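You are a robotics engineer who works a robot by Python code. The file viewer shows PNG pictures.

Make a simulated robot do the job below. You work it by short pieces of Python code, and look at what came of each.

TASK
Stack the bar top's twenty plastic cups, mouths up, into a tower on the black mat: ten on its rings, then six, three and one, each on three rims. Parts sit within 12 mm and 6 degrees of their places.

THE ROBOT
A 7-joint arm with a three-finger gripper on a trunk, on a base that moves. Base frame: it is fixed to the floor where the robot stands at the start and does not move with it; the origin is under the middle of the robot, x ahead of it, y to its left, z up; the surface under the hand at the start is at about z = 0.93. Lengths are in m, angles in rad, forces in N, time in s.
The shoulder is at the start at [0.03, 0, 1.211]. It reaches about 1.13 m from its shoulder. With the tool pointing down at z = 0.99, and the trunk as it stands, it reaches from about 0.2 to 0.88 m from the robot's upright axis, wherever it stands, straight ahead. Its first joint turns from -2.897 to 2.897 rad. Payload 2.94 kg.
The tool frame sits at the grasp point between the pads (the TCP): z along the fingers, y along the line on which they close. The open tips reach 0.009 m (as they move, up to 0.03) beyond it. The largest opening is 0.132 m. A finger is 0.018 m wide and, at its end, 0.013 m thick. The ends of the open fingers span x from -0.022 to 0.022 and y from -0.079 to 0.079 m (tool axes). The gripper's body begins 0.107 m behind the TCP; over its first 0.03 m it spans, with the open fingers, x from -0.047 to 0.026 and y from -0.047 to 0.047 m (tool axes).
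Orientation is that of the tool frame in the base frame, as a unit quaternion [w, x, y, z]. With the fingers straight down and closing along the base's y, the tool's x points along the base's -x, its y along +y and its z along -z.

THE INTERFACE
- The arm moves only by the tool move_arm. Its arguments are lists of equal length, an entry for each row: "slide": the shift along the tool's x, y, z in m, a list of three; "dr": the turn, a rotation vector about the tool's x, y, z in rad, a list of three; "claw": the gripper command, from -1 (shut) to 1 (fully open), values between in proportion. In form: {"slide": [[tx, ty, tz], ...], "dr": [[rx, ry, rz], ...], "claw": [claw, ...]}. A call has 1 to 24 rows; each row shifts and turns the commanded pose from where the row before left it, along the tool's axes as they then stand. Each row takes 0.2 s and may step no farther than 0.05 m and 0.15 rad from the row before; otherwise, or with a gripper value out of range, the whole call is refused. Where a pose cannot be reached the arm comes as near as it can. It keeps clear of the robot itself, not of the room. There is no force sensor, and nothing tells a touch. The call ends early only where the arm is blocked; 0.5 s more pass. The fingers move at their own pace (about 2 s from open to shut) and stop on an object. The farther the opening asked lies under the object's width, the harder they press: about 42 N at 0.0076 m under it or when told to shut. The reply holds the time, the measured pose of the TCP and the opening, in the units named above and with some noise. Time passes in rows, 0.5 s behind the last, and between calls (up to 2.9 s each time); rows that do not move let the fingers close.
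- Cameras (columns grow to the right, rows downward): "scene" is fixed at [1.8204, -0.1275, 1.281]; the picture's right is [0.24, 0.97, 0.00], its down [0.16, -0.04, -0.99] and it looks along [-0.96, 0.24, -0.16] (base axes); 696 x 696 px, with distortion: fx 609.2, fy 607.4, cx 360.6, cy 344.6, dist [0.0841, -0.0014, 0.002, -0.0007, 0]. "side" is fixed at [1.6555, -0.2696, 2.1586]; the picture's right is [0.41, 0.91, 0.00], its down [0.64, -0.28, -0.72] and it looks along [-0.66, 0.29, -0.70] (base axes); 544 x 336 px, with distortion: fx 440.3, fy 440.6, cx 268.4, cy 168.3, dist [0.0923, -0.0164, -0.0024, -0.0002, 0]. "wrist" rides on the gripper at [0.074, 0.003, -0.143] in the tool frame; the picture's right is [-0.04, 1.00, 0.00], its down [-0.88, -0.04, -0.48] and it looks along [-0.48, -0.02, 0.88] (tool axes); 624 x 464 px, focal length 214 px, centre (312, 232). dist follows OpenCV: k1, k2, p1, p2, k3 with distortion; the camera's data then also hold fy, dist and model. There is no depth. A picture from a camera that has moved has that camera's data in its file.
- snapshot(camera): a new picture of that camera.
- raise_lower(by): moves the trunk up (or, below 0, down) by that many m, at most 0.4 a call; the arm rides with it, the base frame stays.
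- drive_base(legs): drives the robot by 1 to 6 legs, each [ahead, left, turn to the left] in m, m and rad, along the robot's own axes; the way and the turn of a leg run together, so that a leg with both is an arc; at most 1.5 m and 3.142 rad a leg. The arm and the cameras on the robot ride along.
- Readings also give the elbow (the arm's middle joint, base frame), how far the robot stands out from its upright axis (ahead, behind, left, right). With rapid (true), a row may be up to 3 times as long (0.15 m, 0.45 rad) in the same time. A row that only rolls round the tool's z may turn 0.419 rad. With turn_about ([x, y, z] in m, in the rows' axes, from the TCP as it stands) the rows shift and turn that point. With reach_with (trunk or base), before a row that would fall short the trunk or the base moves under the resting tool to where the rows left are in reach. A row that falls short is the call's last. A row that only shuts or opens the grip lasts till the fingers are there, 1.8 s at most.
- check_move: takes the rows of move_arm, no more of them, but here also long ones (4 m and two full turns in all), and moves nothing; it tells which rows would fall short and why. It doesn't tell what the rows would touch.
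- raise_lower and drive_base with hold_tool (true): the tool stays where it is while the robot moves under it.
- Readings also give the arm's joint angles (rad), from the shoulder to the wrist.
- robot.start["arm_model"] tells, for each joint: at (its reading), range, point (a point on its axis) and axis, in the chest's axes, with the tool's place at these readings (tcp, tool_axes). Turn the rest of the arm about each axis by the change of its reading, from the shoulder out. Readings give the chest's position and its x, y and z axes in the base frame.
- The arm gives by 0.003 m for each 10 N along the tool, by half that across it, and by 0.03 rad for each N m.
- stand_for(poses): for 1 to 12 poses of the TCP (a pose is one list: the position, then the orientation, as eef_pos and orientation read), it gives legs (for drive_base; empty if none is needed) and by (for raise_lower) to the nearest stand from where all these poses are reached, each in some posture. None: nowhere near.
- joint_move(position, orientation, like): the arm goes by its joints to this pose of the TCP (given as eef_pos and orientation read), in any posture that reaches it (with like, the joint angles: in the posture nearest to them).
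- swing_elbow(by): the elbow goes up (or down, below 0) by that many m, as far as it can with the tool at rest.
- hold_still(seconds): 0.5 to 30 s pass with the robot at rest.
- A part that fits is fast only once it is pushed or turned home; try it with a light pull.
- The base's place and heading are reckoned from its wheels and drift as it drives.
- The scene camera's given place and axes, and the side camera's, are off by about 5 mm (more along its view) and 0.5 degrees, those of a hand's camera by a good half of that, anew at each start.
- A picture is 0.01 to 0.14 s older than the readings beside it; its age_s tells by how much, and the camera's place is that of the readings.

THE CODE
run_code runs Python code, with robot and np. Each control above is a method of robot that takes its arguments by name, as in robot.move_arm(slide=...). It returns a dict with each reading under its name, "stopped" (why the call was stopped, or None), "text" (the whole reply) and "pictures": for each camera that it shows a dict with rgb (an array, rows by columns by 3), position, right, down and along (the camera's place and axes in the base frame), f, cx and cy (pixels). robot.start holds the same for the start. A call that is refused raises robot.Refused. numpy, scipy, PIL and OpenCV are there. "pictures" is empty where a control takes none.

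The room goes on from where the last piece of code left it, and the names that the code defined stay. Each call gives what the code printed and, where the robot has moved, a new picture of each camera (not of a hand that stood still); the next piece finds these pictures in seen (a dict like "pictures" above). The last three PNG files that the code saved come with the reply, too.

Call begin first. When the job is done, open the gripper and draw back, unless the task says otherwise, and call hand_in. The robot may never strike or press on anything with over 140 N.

Request:
begin()

```text
The code runs in /workdir/runs/start0.
t: 0.0
eef_pos: [0.4517, -0.1654, 1.1728]
orientation: [0.0, 0.0, 1.0, 0.0]
grip_width: 0.1319
joint angles: [0.377, -0.082, 0.358, 1.885, 0.0, 0.979, -0.379]
elbow: [0.1074, -0.0285, 1.6397]
trunk travel left (down, up): [-0.275, 0.265]
robot x, y, heading: [-0.001, -0.0039, -0.002]
stands out: [0.513, 0.27, 0.275, 0.27]
chest position: [0.0035, -0.0009, 1.2113]
chest axes: [[1.0, 0.0, -0.003], [0.0, 1.0, 0.0], [0.003, 0.0, 1.0]]
at 0 s; pictures: scene, wrist, side
```

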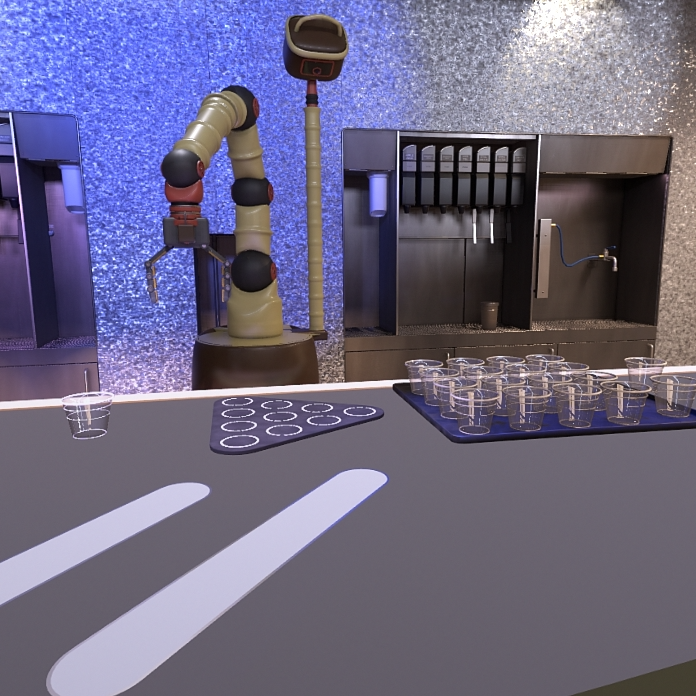

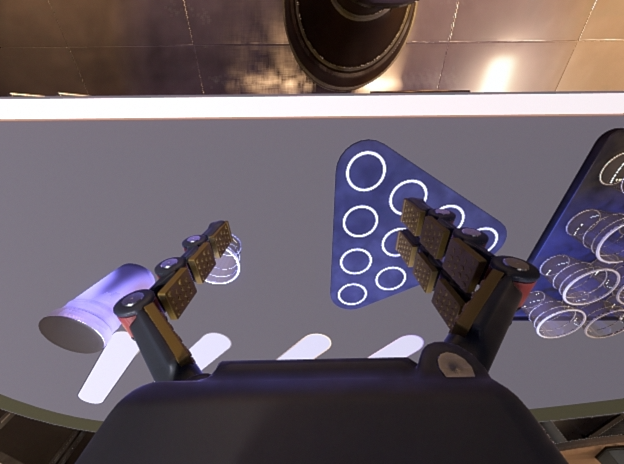

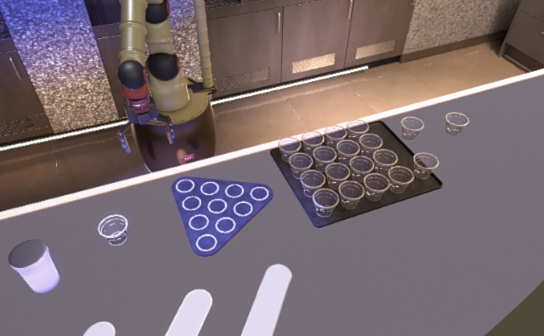

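```python
import numpy as np, cv2
from PIL import Image
s=robot.start
for k,v in s.items():
    if k=='pictures':
        for c,p in v.items():
            print(c,{a:(b if a!='rgb' else b.shape) for a,b in p.items()})
    else: print(k,v)
def up(rgb,name,box=None,s=3):
    im=Image.fromarray(rgb)
    if box: im=im.crop(box)
    im=im.resize((int(im.width*s),int(im.height*s)),Image.BICUBIC); im.save(name)
up(s['pictures']['side']['rgb'],'a.png',s=3)
up(s['pictures']['scene']['rgb'],'b.png',(380,320,696,460),s=5)
up(s['pictures']['wrist']['rgb'],'c.png',s=2.5)
print([m for m in dir(robot) if not m.startswith('_')])
```

```text
stopped None
text t: 0.0
eef_pos: [0.4517, -0.1654, 1.1728]
orientation: [0.0, 0.0, 1.0, 0.0]
grip_width: 0.1319
joint angles: [0.377, -0.082, 0.358, 1.885, 0.0, 0.979, -0.379]
elbow: [0.1074, -0.0285, 1.6397]
trunk travel left (down, up): [-0.275, 0.265]
robot x, y, heading: [-0.001, -0.0039, -0.002]
stands out: [0.513, 0.27, 0.275, 0.27]
chest position: [0.0035, -0.0009, 1.2113]
chest axes: [[1.0, 0.0, -0.003], [0.0, 1.0, 0.0], [0.003, 0.0, 1.0]]
t 0.0
eef_pos [0.4517, -0.1654, 1.1728]
orientation [0.0, 0.0, 1.0, 0.0]
grip_width 0.1319
joint angles [0.377, -0.082, 0.358, 1.885, 0.0, 0.979, -0.379]
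elbow [0.1074, -0.0285, 1.6397]
trunk travel left (down, up) [-0.275, 0.265]
robot x, y, heading [-0.001, -0.0039, -0.002]
stands out [0.513, 0.27, 0.275, 0.27]
chest position [0.0035, -0.0009, 1.2113]
chest axes [[1.0, 0.0, -0.003], [0.0, 1.0, 0.0], [0.003, 0.0, 1.0]]
scene {'position': array([ 1.8204, -0.1275,  1.281 ]), 'right': array([0.2437, 0.9698, 0.    ]), 'down': array([ 0.1595, -0.0401, -0.9864]), 'along': array([-0.9566,  0.2404, -0.1645]), 'f': 609.2, 'cx': 360.6, 'cy': 344.6, 'fy': 607.4, 'dist': array([ 0.0841, -0.0014,  0.002 , -0.0007,  0.    ]), 'model': 'radial', 'age_s': 0.077, 'rgb': (696, 696, 3)}
wrist {'position': array([ 0.3772, -0.1635,  1.3165]), 'right': array([ 0.0444,  0.9991, -0.0013]), 'down': array([ 0.8783, -0.0383,  0.4765]), 'along': array([ 0.4759, -0.0222, -0.8793]), 'f': 213.5, 'cx': 312.0, 'cy': 232.0, 'age_s': 0.054, 'rgb': (464, 624, 3)}
side {'position': array([ 1.6555, -0.2696,  2.1586]), 'right': array([0.4075, 0.9132, 0.    ]), 'down': array([ 0.6353, -0.2835, -0.7184]), 'along': array([-0.656 ,  0.2927, -0.6957]), 'f': 440.3, 'cx': 268.4, 'cy': 168.3, 'fy': 440.6, 'dist': array([ 0.0923, -0.0164, -0.0024, -0.0002,  0.    ]), 'model': 'radial', 'age_s': 0.108, 'rgb': (336, 544, 3)}
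arm_model {'at': [0.37751, -0.08255, 0.35814, 1.88496, 0.00087, 0.97913, -0.37786], 'range': [[-2.86234, 2.86234], [-1.46608, 2.05949], [-0.45379, 1.65806], [0.03491, 2.56563], [-2.86234, 2.86234], [-2.00713, 2.00713], [-3.00197, 3.00197]], 'point': [[0.0269, 0.0, -0.1768], [0.0263, 0.0, 0.0012], [0.0085, 0.0068, 0.2239], [0.1016, -0.0303, 0.4281], [0.2253, -0.0793, 0.3895], [0.4426, -0.1653, 0.2341], [0.443, -0.1653, 0.1641]], 'axis': [[0.003, 0.0, -1.0], [0.3685, 0.9296, 0.0011], [0.3685, 0.9296, 0.0011], [0.3685, 0.9296, 0.0011], [0.7742, -0.3063, -0.5538], [0.369, 0.9294, 0.0018], [0.0051, -0.0001, -1.0]], 'slides': [False, False, False, False, False, False, False], 'tcp': [0.444, -0.1653, -0.0339], 'tool_axes': [[-1.0, 0.0, -0.0051], [0.0, 1.0, -0.0001], [0.0051, -0.0001, -1.0]]}
['Refused', 'start']
at 0 s; pictures: a.png, b.png, c.png
```

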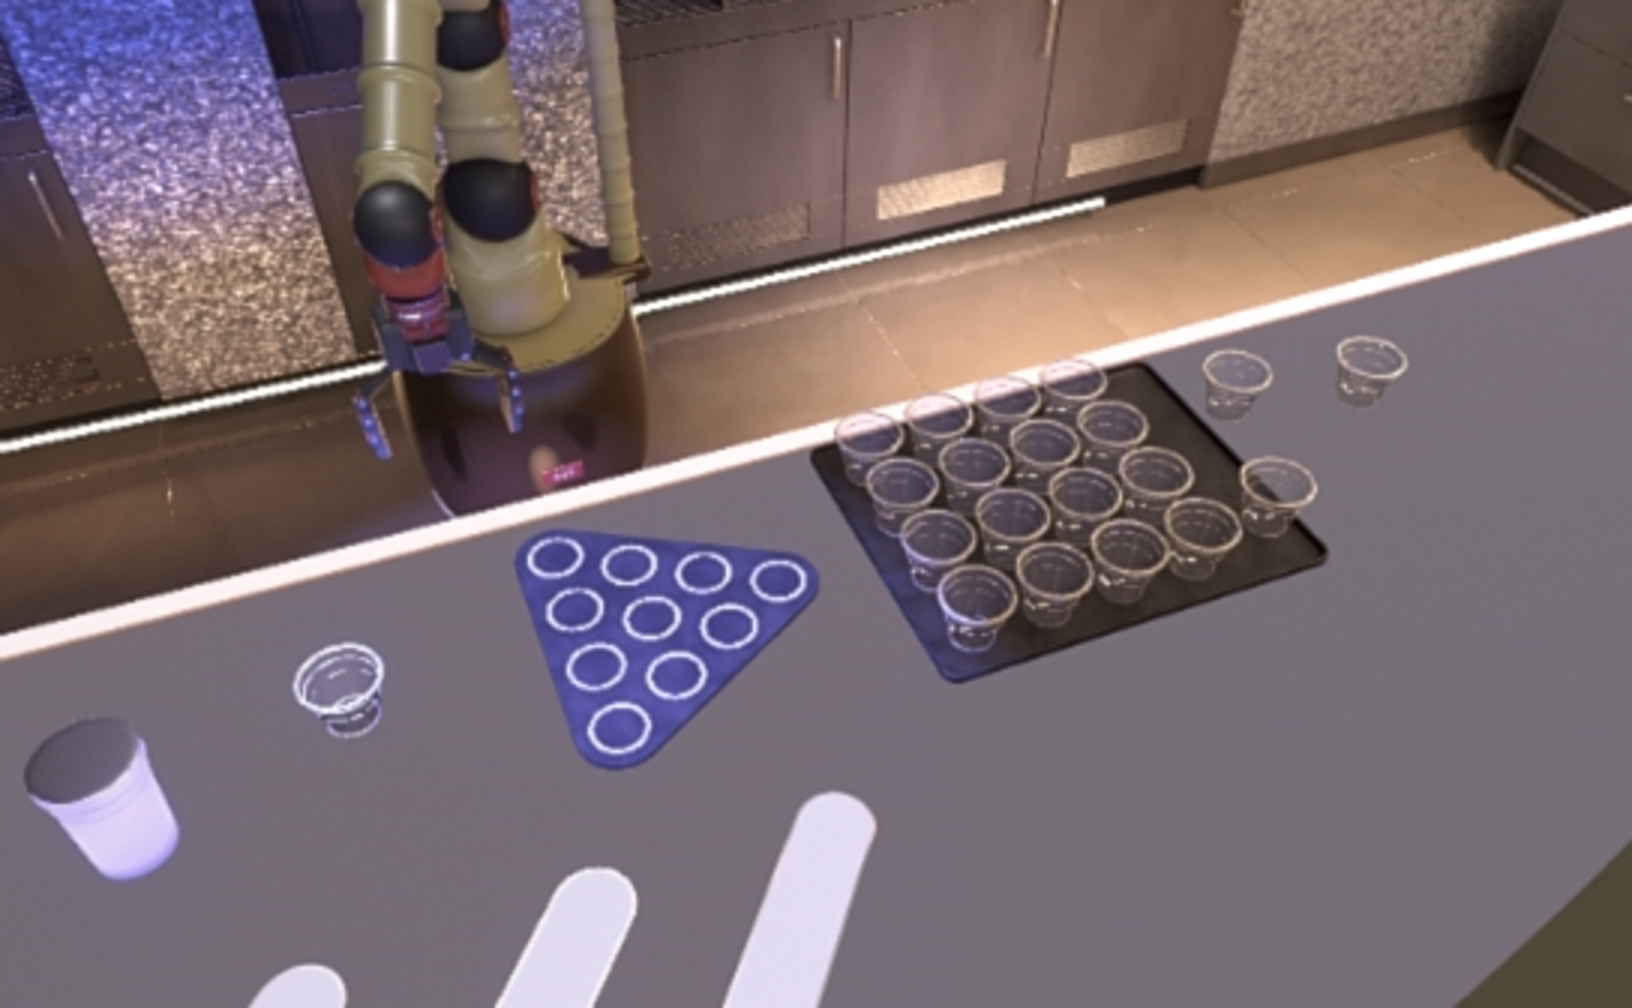

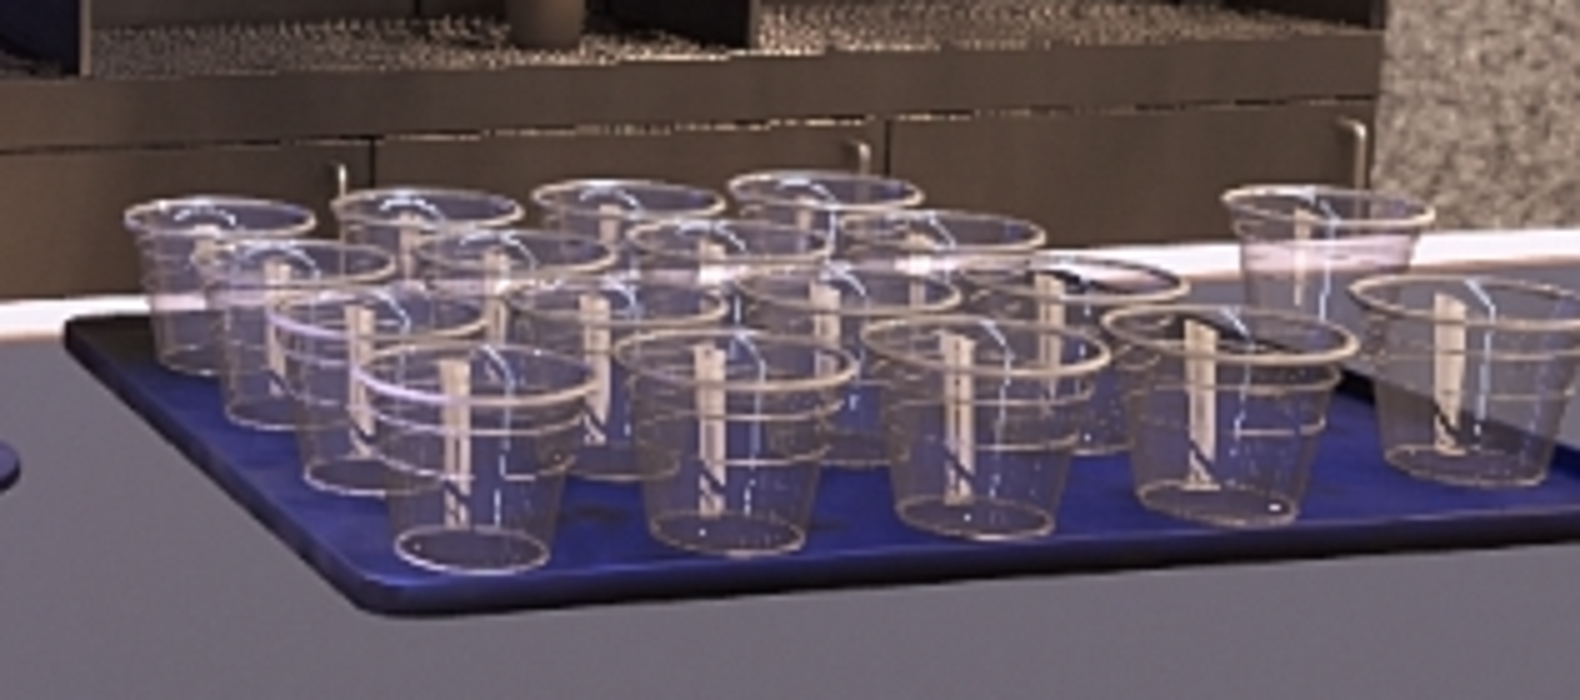

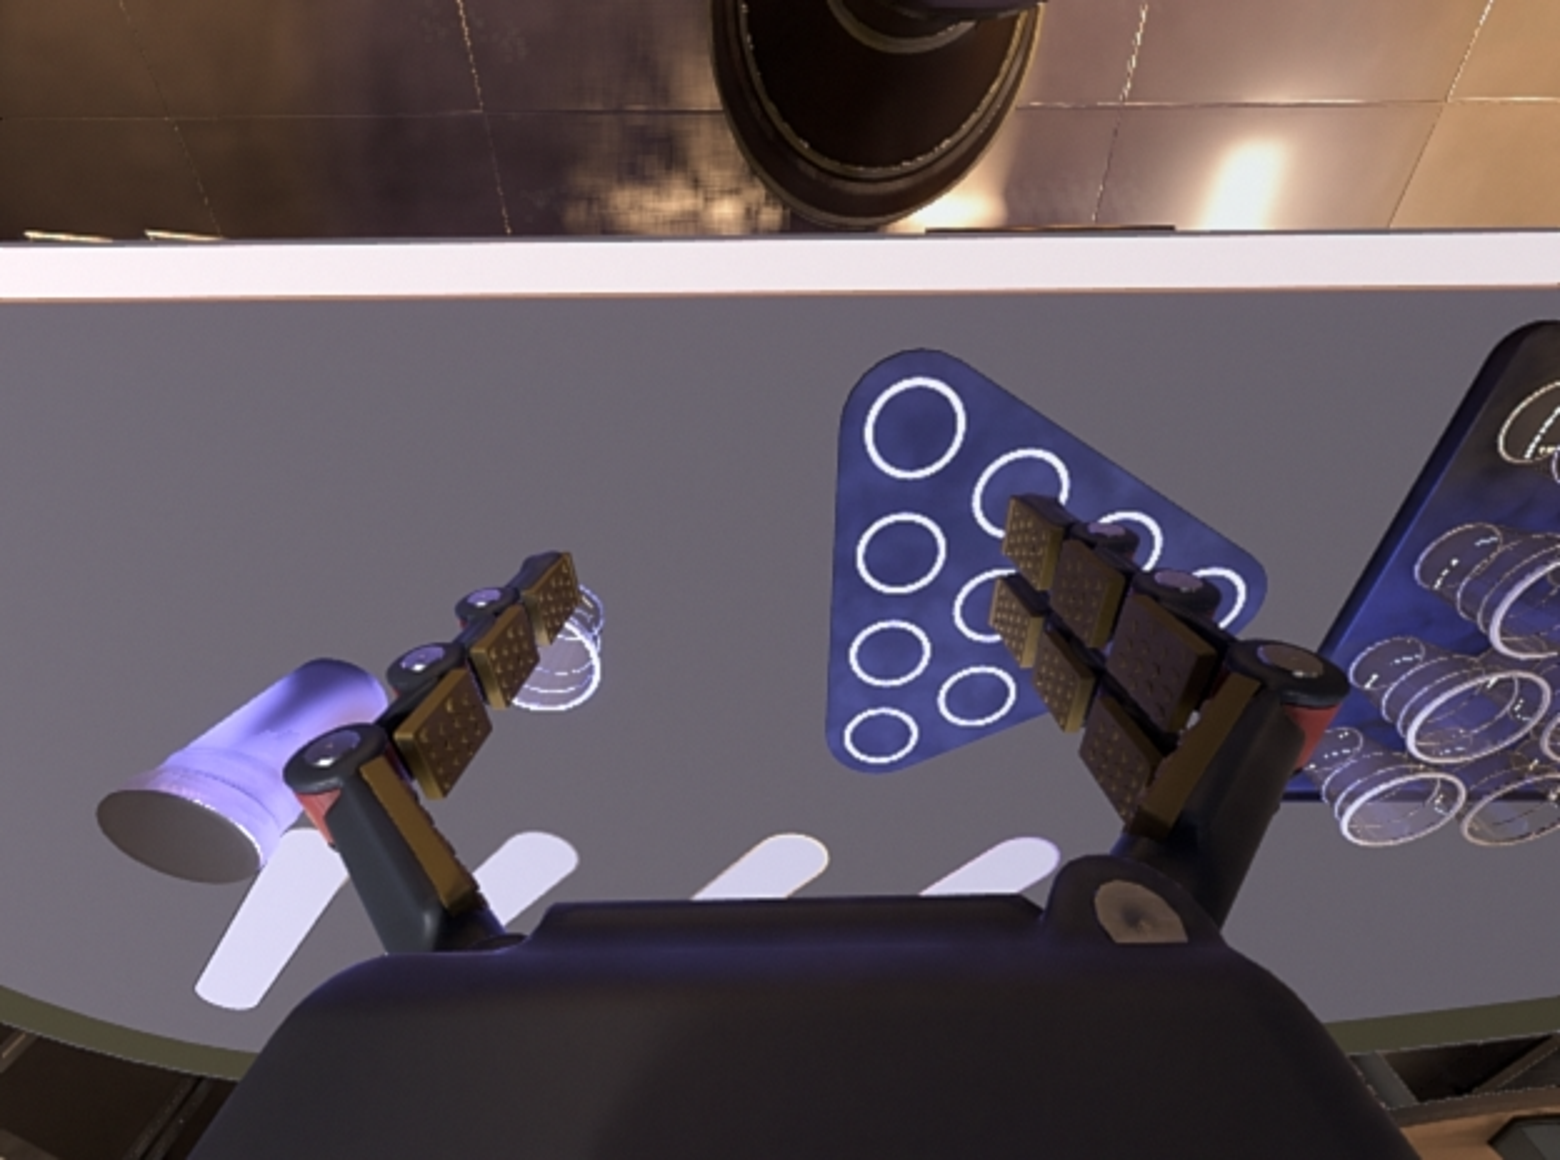

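```python
from scipy.spatial.transform import Rotation as Rot
from scipy.optimize import least_squares
def camR(p): return np.array([p['right'],p['down'],p['along']],float)
def proj(p,X):
    X=np.atleast_2d(np.asarray(X,float)); c=(X-p['position'])@camR(p).T
    x=c[:,0]/c[:,2]; y=c[:,1]/c[:,2]
    if 'dist' in p:
        k1,k2,p1,p2,k3=p['dist']; r2=x*x+y*y; g=1+k1*r2+k2*r2**2+k3*r2**3
        x,y=x*g+2*p1*x*y+p2*(r2+2*x*x), y*g+p1*(r2+2*y*y)+2*p2*x*y
    return np.c_[p['f']*x+p['cx'],p.get('fy',p['f'])*y+p['cy']]
def rays(p,uv):
    uv=np.atleast_2d(np.asarray(uv,float))
    K=np.array([[p['f'],0,p['cx']],[0,p.get('fy',p['f']),p['cy']],[0,0,1]])
    n=cv2.undistortPoints(uv.reshape(-1,1,2),K,np.asarray(p.get('dist',np.zeros(5)),float)).reshape(-1,2)
    d=np.c_[n,np.ones(len(n))]@camR(p); return d/np.linalg.norm(d,axis=1,keepdims=True)
def onz(p,uv,z):
    d=rays(p,uv); t=(z-p['position'][2])/d[:,2]; return p['position']+d*t[:,None]
def tri(ps,uvs):
    A=np.zeros((3,3));b=np.zeros(3)
    for p,uv in zip(ps,uvs):
        d=rays(p,uv)[0]; M=np.eye(3)-np.outer(d,d); A+=M; b+=M@p['position']
    return np.linalg.solve(A,b)
np.set_printoptions(precision=4,suppress=True,linewidth=150)
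P0=s['pictures']
sd=np.array([(555,556),(629,565),(703,572),(778,580),(575,609),(652,617),(729,626),(596,666),(676,675),(619,727)])/3
print(onz(P0['side'],sd,0.933))
wr=np.array([(915,428),(901,553),(889,653),(881,735),(976,695)])/2.5
print(onz(P0['wrist'],wr,0.933))
for i,j in zip([0,4,7,9,8],range(5)): print(tri([P0['side'],P0['wrist']],[sd[i],wr[j]]))
# cups
print('rim',tri([P0['side'],P0['scene']],[np.array((339,677))/3,(87,399)]),'bot',tri([P0['side'],P0['scene']],[np.array((352,716))/3,(90,434)]))
print('rim',tri([P0['side'],P0['scene']],[np.array((976,594))/3,(380+478/5,320+373/5)]),'bot',tri([P0['side'],P0['scene']],[np.array((974,632))/3,(380+473/5,320+549/5)]))
cs=np.array([(870,436),(938,417),(1006,398),(1073,380),(902,484),(974,463),(1044,444),(1112,424),(938,536),(1012,515),(1085,492),(1156,472),(976,594),(1053,570),(1129,546),(1203,523),(1278,482),(1237,371),(1371,358),(339,677)])/3
print(onz(P0['side'],cs,1.0))
print(onz(P0['side'],np.array([(295,677),(384,677)])/3,1.0))
```

```text
[[ 0.4554 -0.0843  0.933 ]
 [ 0.5089 -0.0034  0.933 ]
 [ 0.5586  0.0781  0.933 ]
 [ 0.61    0.1594  0.933 ]
 [ 0.5526 -0.0875  0.933 ]
 [ 0.6036 -0.0057  0.933 ]
 [ 0.6555  0.075   0.933 ]
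 [ 0.649  -0.0911  0.933 ]
 [ 0.7003 -0.0097  0.933 ]
 [ 0.7442 -0.094   0.933 ]]
[[ 0.4667 -0.0723  0.933 ]
 [ 0.5646 -0.076   0.933 ]
 [ 0.6621 -0.0803  0.933 ]
 [ 0.7598 -0.0829  0.933 ]
 [ 0.7135  0.0025  0.933 ]]
[ 0.4643 -0.0805  0.9437]
[ 0.5598 -0.0835  0.9424]
[ 0.6552 -0.0873  0.9417]
[ 0.7501 -0.0901  0.942 ]
[ 0.7053 -0.0065  0.9416]
rim [ 0.5885 -0.357   0.9858] bot [ 0.589  -0.3574  0.9168]
rim [0.7815 0.3497 0.9963] bot [0.7829 0.351  0.928 ]
[[ 0.4779  0.3503  1.    ]
 [ 0.4804  0.4512  1.    ]
 [ 0.4831  0.555   1.    ]
 [ 0.4873  0.6591  1.    ]
 [ 0.5785  0.3467  1.    ]
 [ 0.5811  0.4503  1.    ]
 [ 0.5862  0.5525  1.    ]
 [ 0.5886  0.6559  1.    ]
 [ 0.6798  0.3446  1.    ]
 [ 0.6849  0.4461  1.    ]
 [ 0.6864  0.5514  1.    ]
 [ 0.6917  0.6542  1.    ]
 [ 0.7826  0.34    1.    ]
 [ 0.7861  0.4429  1.    ]
 [ 0.7892  0.5478  1.    ]
 [ 0.7927  0.6526  1.    ]
 [ 0.77    0.7824  1.    ]
 [ 0.5641  0.8751  1.    ]
 [ 0.617   1.059   1.    ]
 [ 0.603  -0.3612  1.    ]]
[[ 0.5834 -0.4043  1.    ]
 [ 0.6232 -0.3169  1.    ]]
at 0 s; pictures: none, as the robot has not moved
```

```python
def q2R(q): return Rot.from_quat([q[1],q[2],q[3],q[0]]).as_matrix()
def R2q(R): q=Rot.from_matrix(R).as_quat(); return [q[3],q[0],q[1],q[2]]
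Rdown=np.diag([-1.,1,-1])
def Rz(a): return Rot.from_euler('z',a,degrees=True).as_matrix()
def Ryaw(a): return Rz(a)@Rdown
S=dict(last=s,claw=1.0,p=np.array(s['eef_pos']),R=q2R(s['orientation']))
def rows_to(p0,R0,p1,R1,step=0.04,rstep=0.12,nmin=1,smooth=False):
    rv=Rot.from_matrix(R0.T@R1).as_rotvec()
    n=max(nmin,int(np.ceil(np.linalg.norm(p1-p0)/step)),int(np.ceil(np.linalg.norm(rv)/rstep)))
    fr=np.linspace(0,1,n+1)
    if smooth and n>=2:
        w=np.r_[0.3,0.7,np.ones(n-1),0.7,0.3]; fr=np.r_[0,np.cumsum(w)/w.sum()]
    sl=[];dr=[]
    for a,b in zip(fr[:-1],fr[1:]):
        Ra=R0@Rot.from_rotvec(rv*a).as_matrix()
        sl.append((Ra.T@((p1-p0)*(b-a))).tolist()); dr.append((rv*(b-a)).tolist())
    return sl,dr
for i in range(4):
    r=robot.hold_still(seconds=0.5); print(r['t'],r['eef_pos'],r['orientation'],r['grip_width'],r['robot x, y, heading'],r['chest position'])
sl,dr=rows_to(S['p'],S['R'],np.array([0.62,-0.02,1.17]),Rdown,smooth=True)
r=robot.move_arm(slide=sl,dr=dr,claw=[1.0]*len(sl))
print(r['text']); print(r['pictures'].keys())
for i in range(3):
    r=robot.hold_still(seconds=0.5); print(r['t'],r['eef_pos'],r['orientation'],r['grip_width'],r['robot x, y, heading'],r['chest position'])
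```

```text
0.5 [0.452, -0.1652, 1.1724] [0.0, 0.0, 1.0, 0.0] 0.1319 [-0.001, -0.0039, -0.002] [0.0036, -0.001, 1.2113]
1.0 [0.4519, -0.1652, 1.1724] [0.0, 0.0, 1.0, 0.0] 0.1319 [-0.001, -0.0039, -0.002] [0.0035, -0.001, 1.2113]
1.5 [0.4519, -0.1652, 1.1724] [0.0, 0.0, 1.0, 0.0] 0.1319 [-0.001, -0.0039, -0.002] [0.0035, -0.001, 1.2113]
2.0 [0.4519, -0.1652, 1.1724] [0.0, 0.0, 1.0, 0.0] 0.1319 [-0.001, -0.0039, -0.002] [0.0035, -0.001, 1.2113]
t: 4.9
eef_pos: [0.6188, -0.019, 1.1723]
orientation: [0.0, 0.0, 1.0, 0.0]
grip_width: 0.1319
joint angles: [0.035, 0.227, 0.298, 1.534, 0.0, 1.079, -0.035]
elbow: [0.2322, -0.0059, 1.602]
joints allow a turn about the tool's z of: [2.967, -2.967]
trunk travel left (down, up): [-0.275, 0.265]
robot x, y, heading: [-0.001, -0.0039, -0.002]
stands out: [0.668, 0.27, 0.277, 0.27]
chest position: [0.005, 0.0014, 1.2105]
chest axes: [[1.0, 0.0, -0.0046], [0.0, 1.0, -0.0007], [0.0046, 0.0007, 1.0]]
dict_keys([])
5.4 [0.6191, -0.0188, 1.1721] [0.0, 0.0, 1.0, -0.001] 0.1319 [-0.001, -0.0039, -0.002] [0.0051, 0.0015, 1.2105]
5.9 [0.619, -0.0188, 1.1721] [0.0, 0.0, 1.0, 0.0] 0.1319 [-0.001, -0.0039, -0.002] [0.0051, 0.0015, 1.2105]
6.5 [0.619, -0.0188, 1.1721] [0.0, 0.0, 1.0, -0.001] 0.1319 [-0.001, -0.0039, -0.002] [0.0051, 0.0015, 1.2105]
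at 6 s; pictures: scene, wrist, side
```

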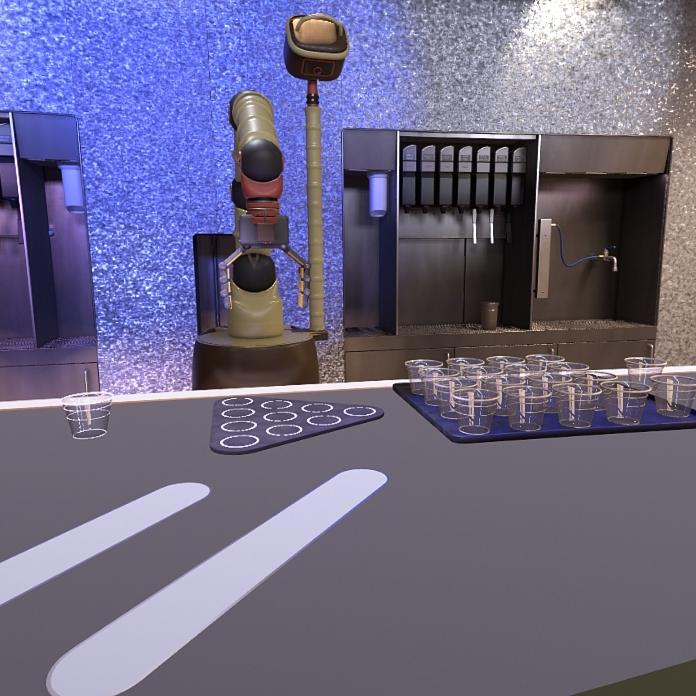

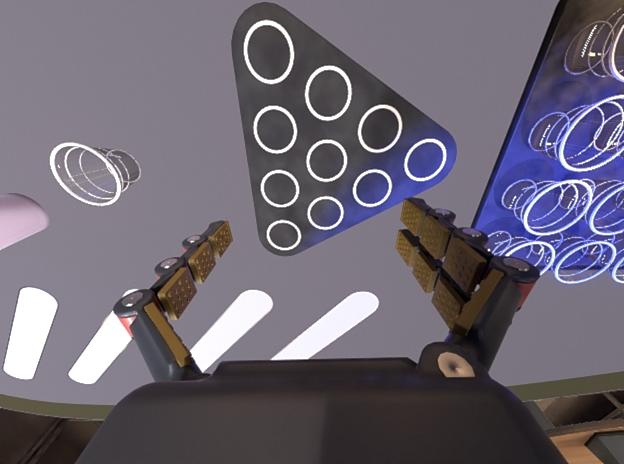

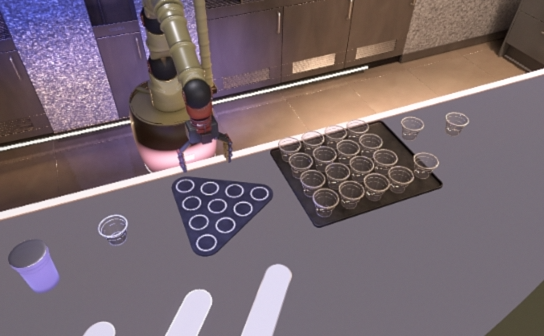

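```python
LOG=[]
def upd(r):
    if 'eef_pos' in r:
        S['last']=r; S['p']=np.array(r['eef_pos']); S['R']=q2R(r['orientation']); S['w']=r['grip_width']
    return r
def still(t=0.5): return upd(robot.hold_still(seconds=t))
def send(sl,dr,cl,**kw):
    r=None
    for i in range(0,len(sl),24):
        r=upd(robot.move_arm(slide=sl[i:i+24],dr=dr[i:i+24],claw=cl[i:i+24],**kw))
        if r['stopped']:
            print('STOPPED',r['stopped']); raise RuntimeError(r['text'])
    return r
def goto(p,R=None,claw=None,step=0.04,rstep=0.12,smooth=True,fix=0,tol=0.0006):
    p=np.array(p,float); R=S['R'] if R is None else R
    if claw is not None: S['claw']=claw
    sl,dr=rows_to(S['p'],S['R'],p,R,step,rstep,smooth=smooth)
    r=send(sl,dr,[S['claw']]*len(sl))
    for k in range(fix):
        e=np.linalg.norm(S['p']-p); a=np.linalg.norm(Rot.from_matrix(S['R'].T@R).as_rotvec())
        if e<tol and a<0.004: break
        sl,dr=rows_to(S['p'],S['R'],p,R,step,rstep)
        r=send(sl,dr,[S['claw']]*len(sl))
    return r
def snap(c='wrist'):
    r=robot.snapshot(camera=c); upd(r); p=r['pictures'][c]; p['tp']=S['p'].copy(); p['tR']=S['R'].copy(); p['w']=S.get('w'); return p
still()
r=robot.snapshot(camera='wrist'); print(r['text'], r.keys())
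CAL=[]
for p,a in [((0.62,-0.02,1.17),0),((0.66,0.0,1.06),0),((0.56,0.0,1.06),0),((0.60,0.05,1.12),45),((0.60,0.06,1.10),90),((0.6,-0.08,1.12),-45),((0.6,-0.08,1.10),-90)]:
    goto(p,Ryaw(a),fix=1); still(); CAL.append(snap()); print(p,a,S['p']-p,S['last']['joint angles'],S['last']['t'])
Image.fromarray(np.vstack([np.hstack([c['rgb'] for c in CAL[1:4]]),np.hstack([c['rgb'] for c in CAL[4:7]])])).save('a.png')
for c in CAL: print(c['tR'].T@(c['position']-c['tp']), (camR(c)@c['tR']).ravel())
```

```text
taken dict_keys(['stopped', 'text', 'taken', 'pictures'])
(0.62, -0.02, 1.17) 0 [-0.0001 -0.0013  0.001 ] [0.035, 0.23, 0.298, 1.532, 0.0, 1.077, -0.035] 8.4
(0.66, 0.0, 1.06) 0 [ 0.0013  0.0005 -0.0016] [0.002, 0.398, 0.367, 1.463, 0.0, 0.911, -0.002] 11.2
(0.56, 0.0, 1.06) 0 [-0.0013 -0.0009  0.0007] [0.007, 0.166, 0.449, 1.733, 0.01, 0.791, -0.014] 13.8
(0.6, 0.05, 1.12) 45 [-0.0001 -0.001   0.0009] [-0.082, 0.211, 0.368, 1.6, 0.005, 0.958, -0.707] 17.4
(0.6, 0.06, 1.1) 90 [ 0.0015  0.0012 -0.0002] [-0.106, 0.225, 0.391, 1.604, -0.007, 0.916, -1.466] 20.7
(0.6, -0.08, 1.12) -45 [ 0.0015 -0.0003  0.0004] [0.143, 0.215, 0.38, 1.581, 0.005, 0.962, 0.639] 27.3
(0.6, -0.08, 1.1) -90 [ 0.0014  0.0002 -0.0014] [0.143, 0.225, 0.403, 1.588, 0.003, 0.92, 1.417] 30.7
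[ 0.0735  0.004  -0.1439] [-0.0435  0.9991  0.0016 -0.8799 -0.0375 -0.4738 -0.4732 -0.0219  0.8807]
[ 0.0745  0.0023 -0.1438] [-0.043   0.9991 -0.0005 -0.8798 -0.038  -0.4738 -0.4734 -0.0199  0.8806]
[ 0.0737  0.0035 -0.1428] [-0.0432  0.999   0.0007 -0.8777 -0.0375 -0.4777 -0.4773 -0.0213  0.8784]
[ 0.0739  0.0016 -0.1422] [-0.0428  0.9991  0.0006 -0.879  -0.0374 -0.4754 -0.475  -0.0209  0.8798]
[ 0.0749  0.0044 -0.1443] [-0.0425  0.9991  0.002  -0.8797 -0.0365 -0.4741 -0.4736 -0.0218  0.8805]
[ 0.0744  0.0031 -0.143 ] [-0.0426  0.9992 -0.0001 -0.8785 -0.0375 -0.4764 -0.476  -0.0201  0.8792]
[ 0.0714  0.0027 -0.145 ] [-0.0422  0.9991  0.0001 -0.8795 -0.037  -0.4745 -0.4741 -0.0201  0.8803]
at 31 s; pictures: scene, wrist, side, a.png
```

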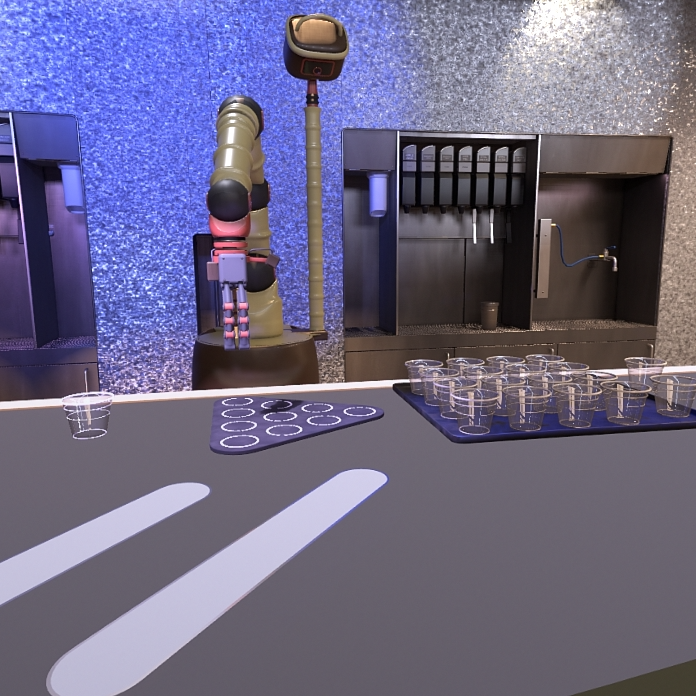

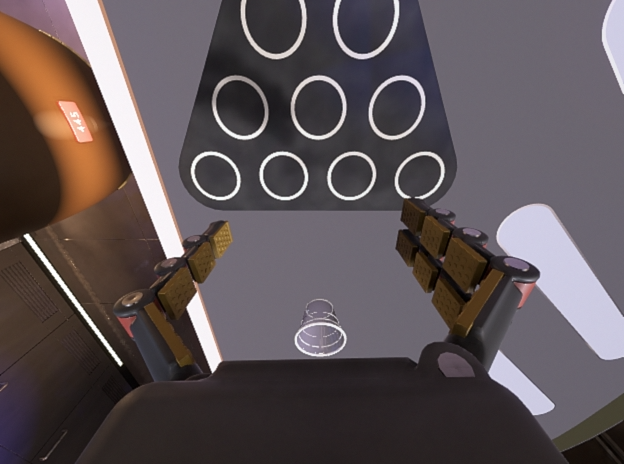

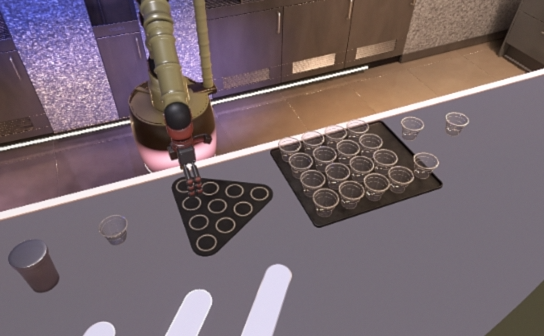

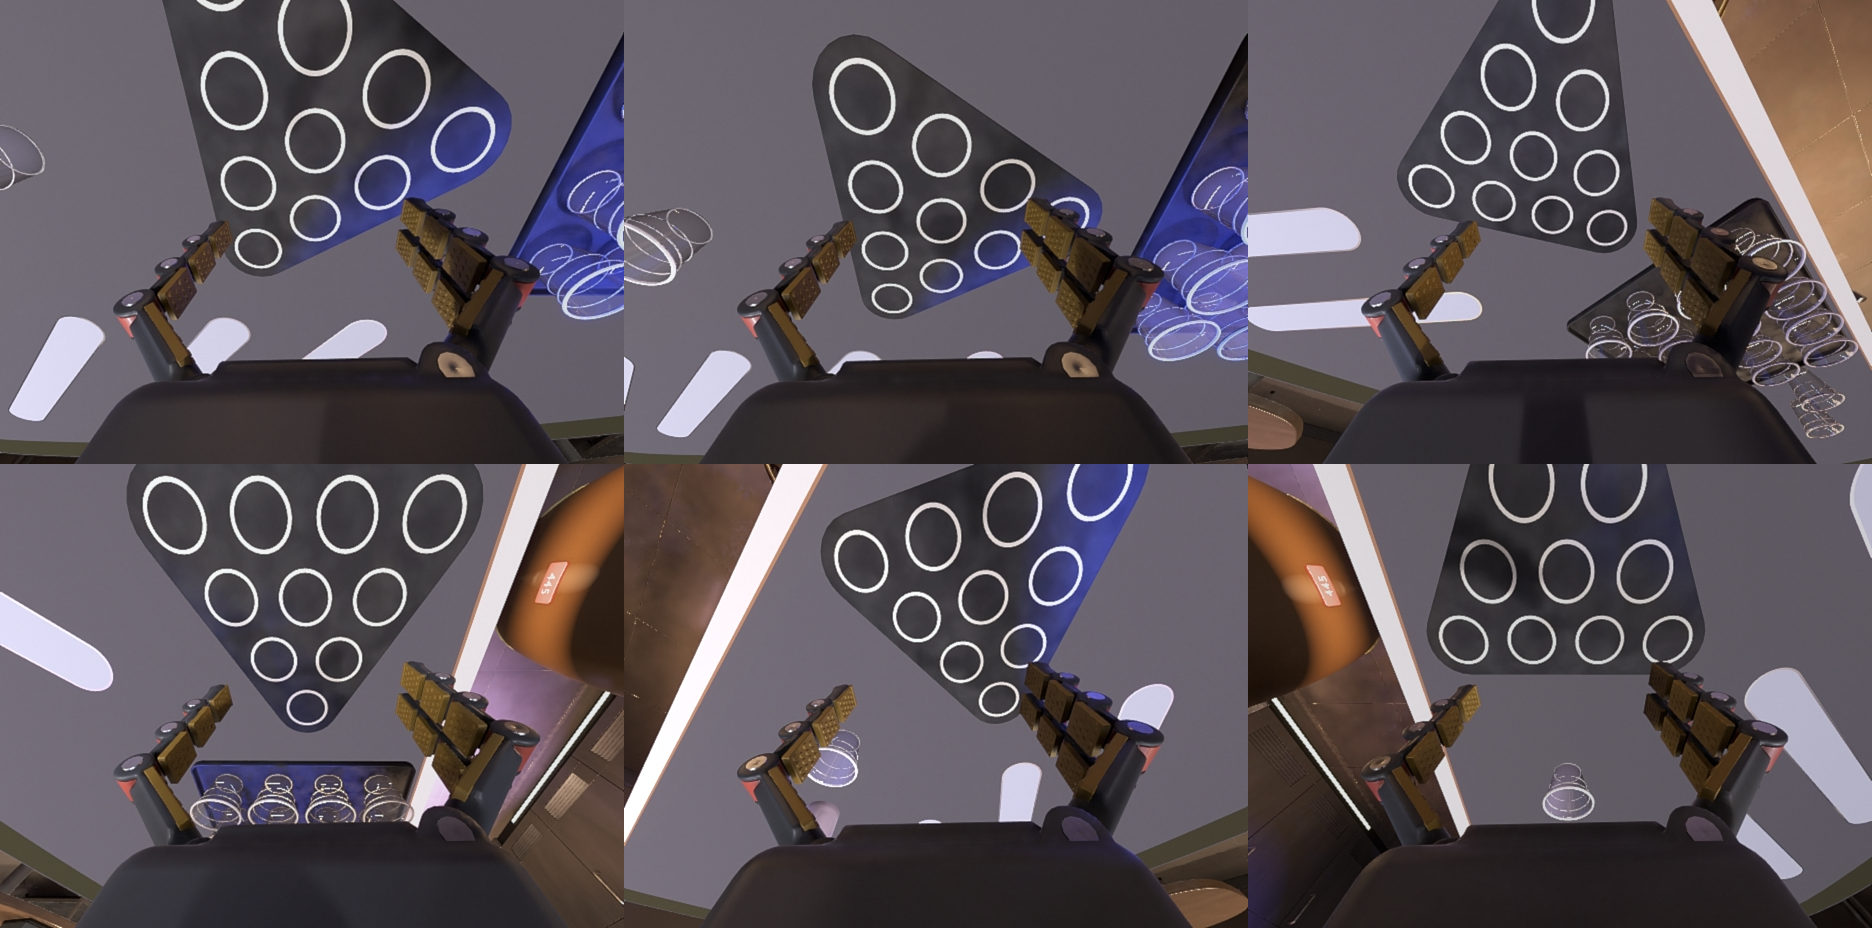

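```python
from scipy.ndimage import map_coordinates, gaussian_filter
def lattice(x0,y0,th,d):
    a=np.array([np.cos(th),np.sin(th)]); b=np.array([np.cos(th+np.pi/3),np.sin(th+np.pi/3)])
    return np.array([np.array([x0,y0])+d*(i*a+j*b) for j in range(4) for i in range(4-j)])
def circ(c,r,n=48):
    t=np.linspace(0,2*np.pi,n,endpoint=False); return np.c_[c[0]+r*np.cos(t),c[1]+r*np.sin(t),np.full(n,c[2])]
def ring_blobs(p):
    g=p['rgb'].astype(float).min(2); 
    m=(g>150).astype(np.uint8)
    cs,h=cv2.findContours(m,cv2.RETR_CCOMP,cv2.CHAIN_APPROX_NONE)
    out=[]
    for c,hh in zip(cs,h[0]):
        if hh[3]>=0 and len(c)>25:
            e=cv2.fitEllipse(c); A=cv2.contourArea(c); Ae=np.pi*e[1][0]*e[1][1]/4
            if abs(A/Ae-1)<0.06:
                # ridge points
                cx,cy=e[0]; pts=[]
                for q in c[::2,0]:
                    d=q-np.array([cx,cy]); d/=np.linalg.norm(d)
                    t=np.arange(-3,8,0.25); v=map_coordinates(g,[q[1]+t*d[1],q[0]+t*d[0]],order=1)
                    w=np.clip(v-(v.max()*0.5+v.min()*0.5),0,None); pts.append(q+d*(w@t)/w.sum())
                out.append(np.array(pts))
    return out
L0=lattice(0.464,-0.078,-0.035,0.096)
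OBS=[]
for k,c in enumerate(CAL):
    for b in ring_blobs(c):
        X=onz(c,b,0.933)[:,:2]; m=X.mean(0); j=np.argmin(np.linalg.norm(L0-m,axis=1))
        if np.linalg.norm(L0[j]-m)<0.025: OBS.append((k,j,b))
print(len(OBS))
CP0=np.mean([c['tR'].T@(c['position']-c['tp']) for c in CAL],0)
CR0=Rot.from_matrix([camR(c)@c['tR'] for c in CAL]).mean().as_matrix()
def corr(c,x,mode):
    q=dict(c); dR=Rot.from_rotvec(x[3:6]).as_matrix()
    if mode=='cam':
        R=camR(c); q['position']=c['position']+R.T@x[:3]; R=dR@R
    else:
        R=CR0@c['tR'].T; q['position']=c['tp']+c['tR']@CP0+R.T@x[:3]; R=dR@R
    q['right'],q['down'],q['along']=R; return q
for mode in ['cam','eef']:
    def res(x):
        L=lattice(*x[6:10]); o=[]
        cs=[corr(c,x,mode) for c in CAL]
        for k,j,b in OBS:
            X=onz(cs[k],b+x[12:14],x[10])[:,:2]; o.append(np.linalg.norm(X-L[j],axis=1)-x[11])
        return np.r_[np.concatenate(o)*1000,x[:3]/0.003*5,x[3:6]/0.005*5,x[12:14]/0.5*5]
    f=least_squares(res,np.r_[np.zeros(6),0.464,-0.078,-0.035,0.096,0.933,0.03,0,0],x_scale=0.01,loss='soft_l1')
    print(mode,f.x,np.std(f.fun))
```

```text
59
cam [-0.0022 -0.0043 -0.0001  0.0049  0.0003  0.0043  0.4636 -0.0758 -0.0313  0.096   0.9385  0.0319  0.6318  0.2061] 0.44261853974324167
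eef [-0.002  -0.0046 -0.0011  0.0022 -0.0067  0.0153  0.4632 -0.0771 -0.0184  0.0971  0.9362  0.0323  0.5703  1.2345] 0.6102361482254592
at 31 s; pictures: none, as the robot has not moved
```

```python
def claw_for(w): return float(np.clip(w/0.132*2-1,-1,1))
def grip(c,n=1):
    S['claw']=c
    return send([[0,0,0]]*n,[[0,0,0]]*n,[c]*n)
goto((0.62,-0.1,1.2),Ryaw(0)); goto((0.85,-0.12,1.10),Ryaw(0))
FS=[];FW=[]
for c in [1,0.6,0.4,0.2,-0.4,-1]:
    grip(c); still(0.6); FS.append(snap('scene')); FW.append(snap('wrist')); print(c,S['w'],S['last']['t'])
u=proj(FS[0],S['p'])[0].astype(int); print(u,S['p'])
Image.fromarray(np.vstack([np.hstack([cv2.resize(f['rgb'][u[1]-110:u[1]+30,u[0]-70:u[0]+70],None,fx=4.5,fy=4.5,interpolation=cv2.INTER_CUBIC) for f in FS[i:i+3]]) for i in (0,3)])).save('a.png')
Image.fromarray(np.vstack([np.hstack([c['rgb'] for c in FW[0:3]]),np.hstack([c['rgb'] for c in FW[3:6]])])).save('b.png')
```

```text
1 0.1319 38.6
0.6 0.1059 40.1
0.4 0.0917 41.6
0.2 0.0788 42.9
-0.4 0.0402 44.7
-1 0.0003 46.5
[215 359] [ 0.8498 -0.1184  1.0994]
at 47 s; pictures: scene, wrist, side, a.png, b.png
```

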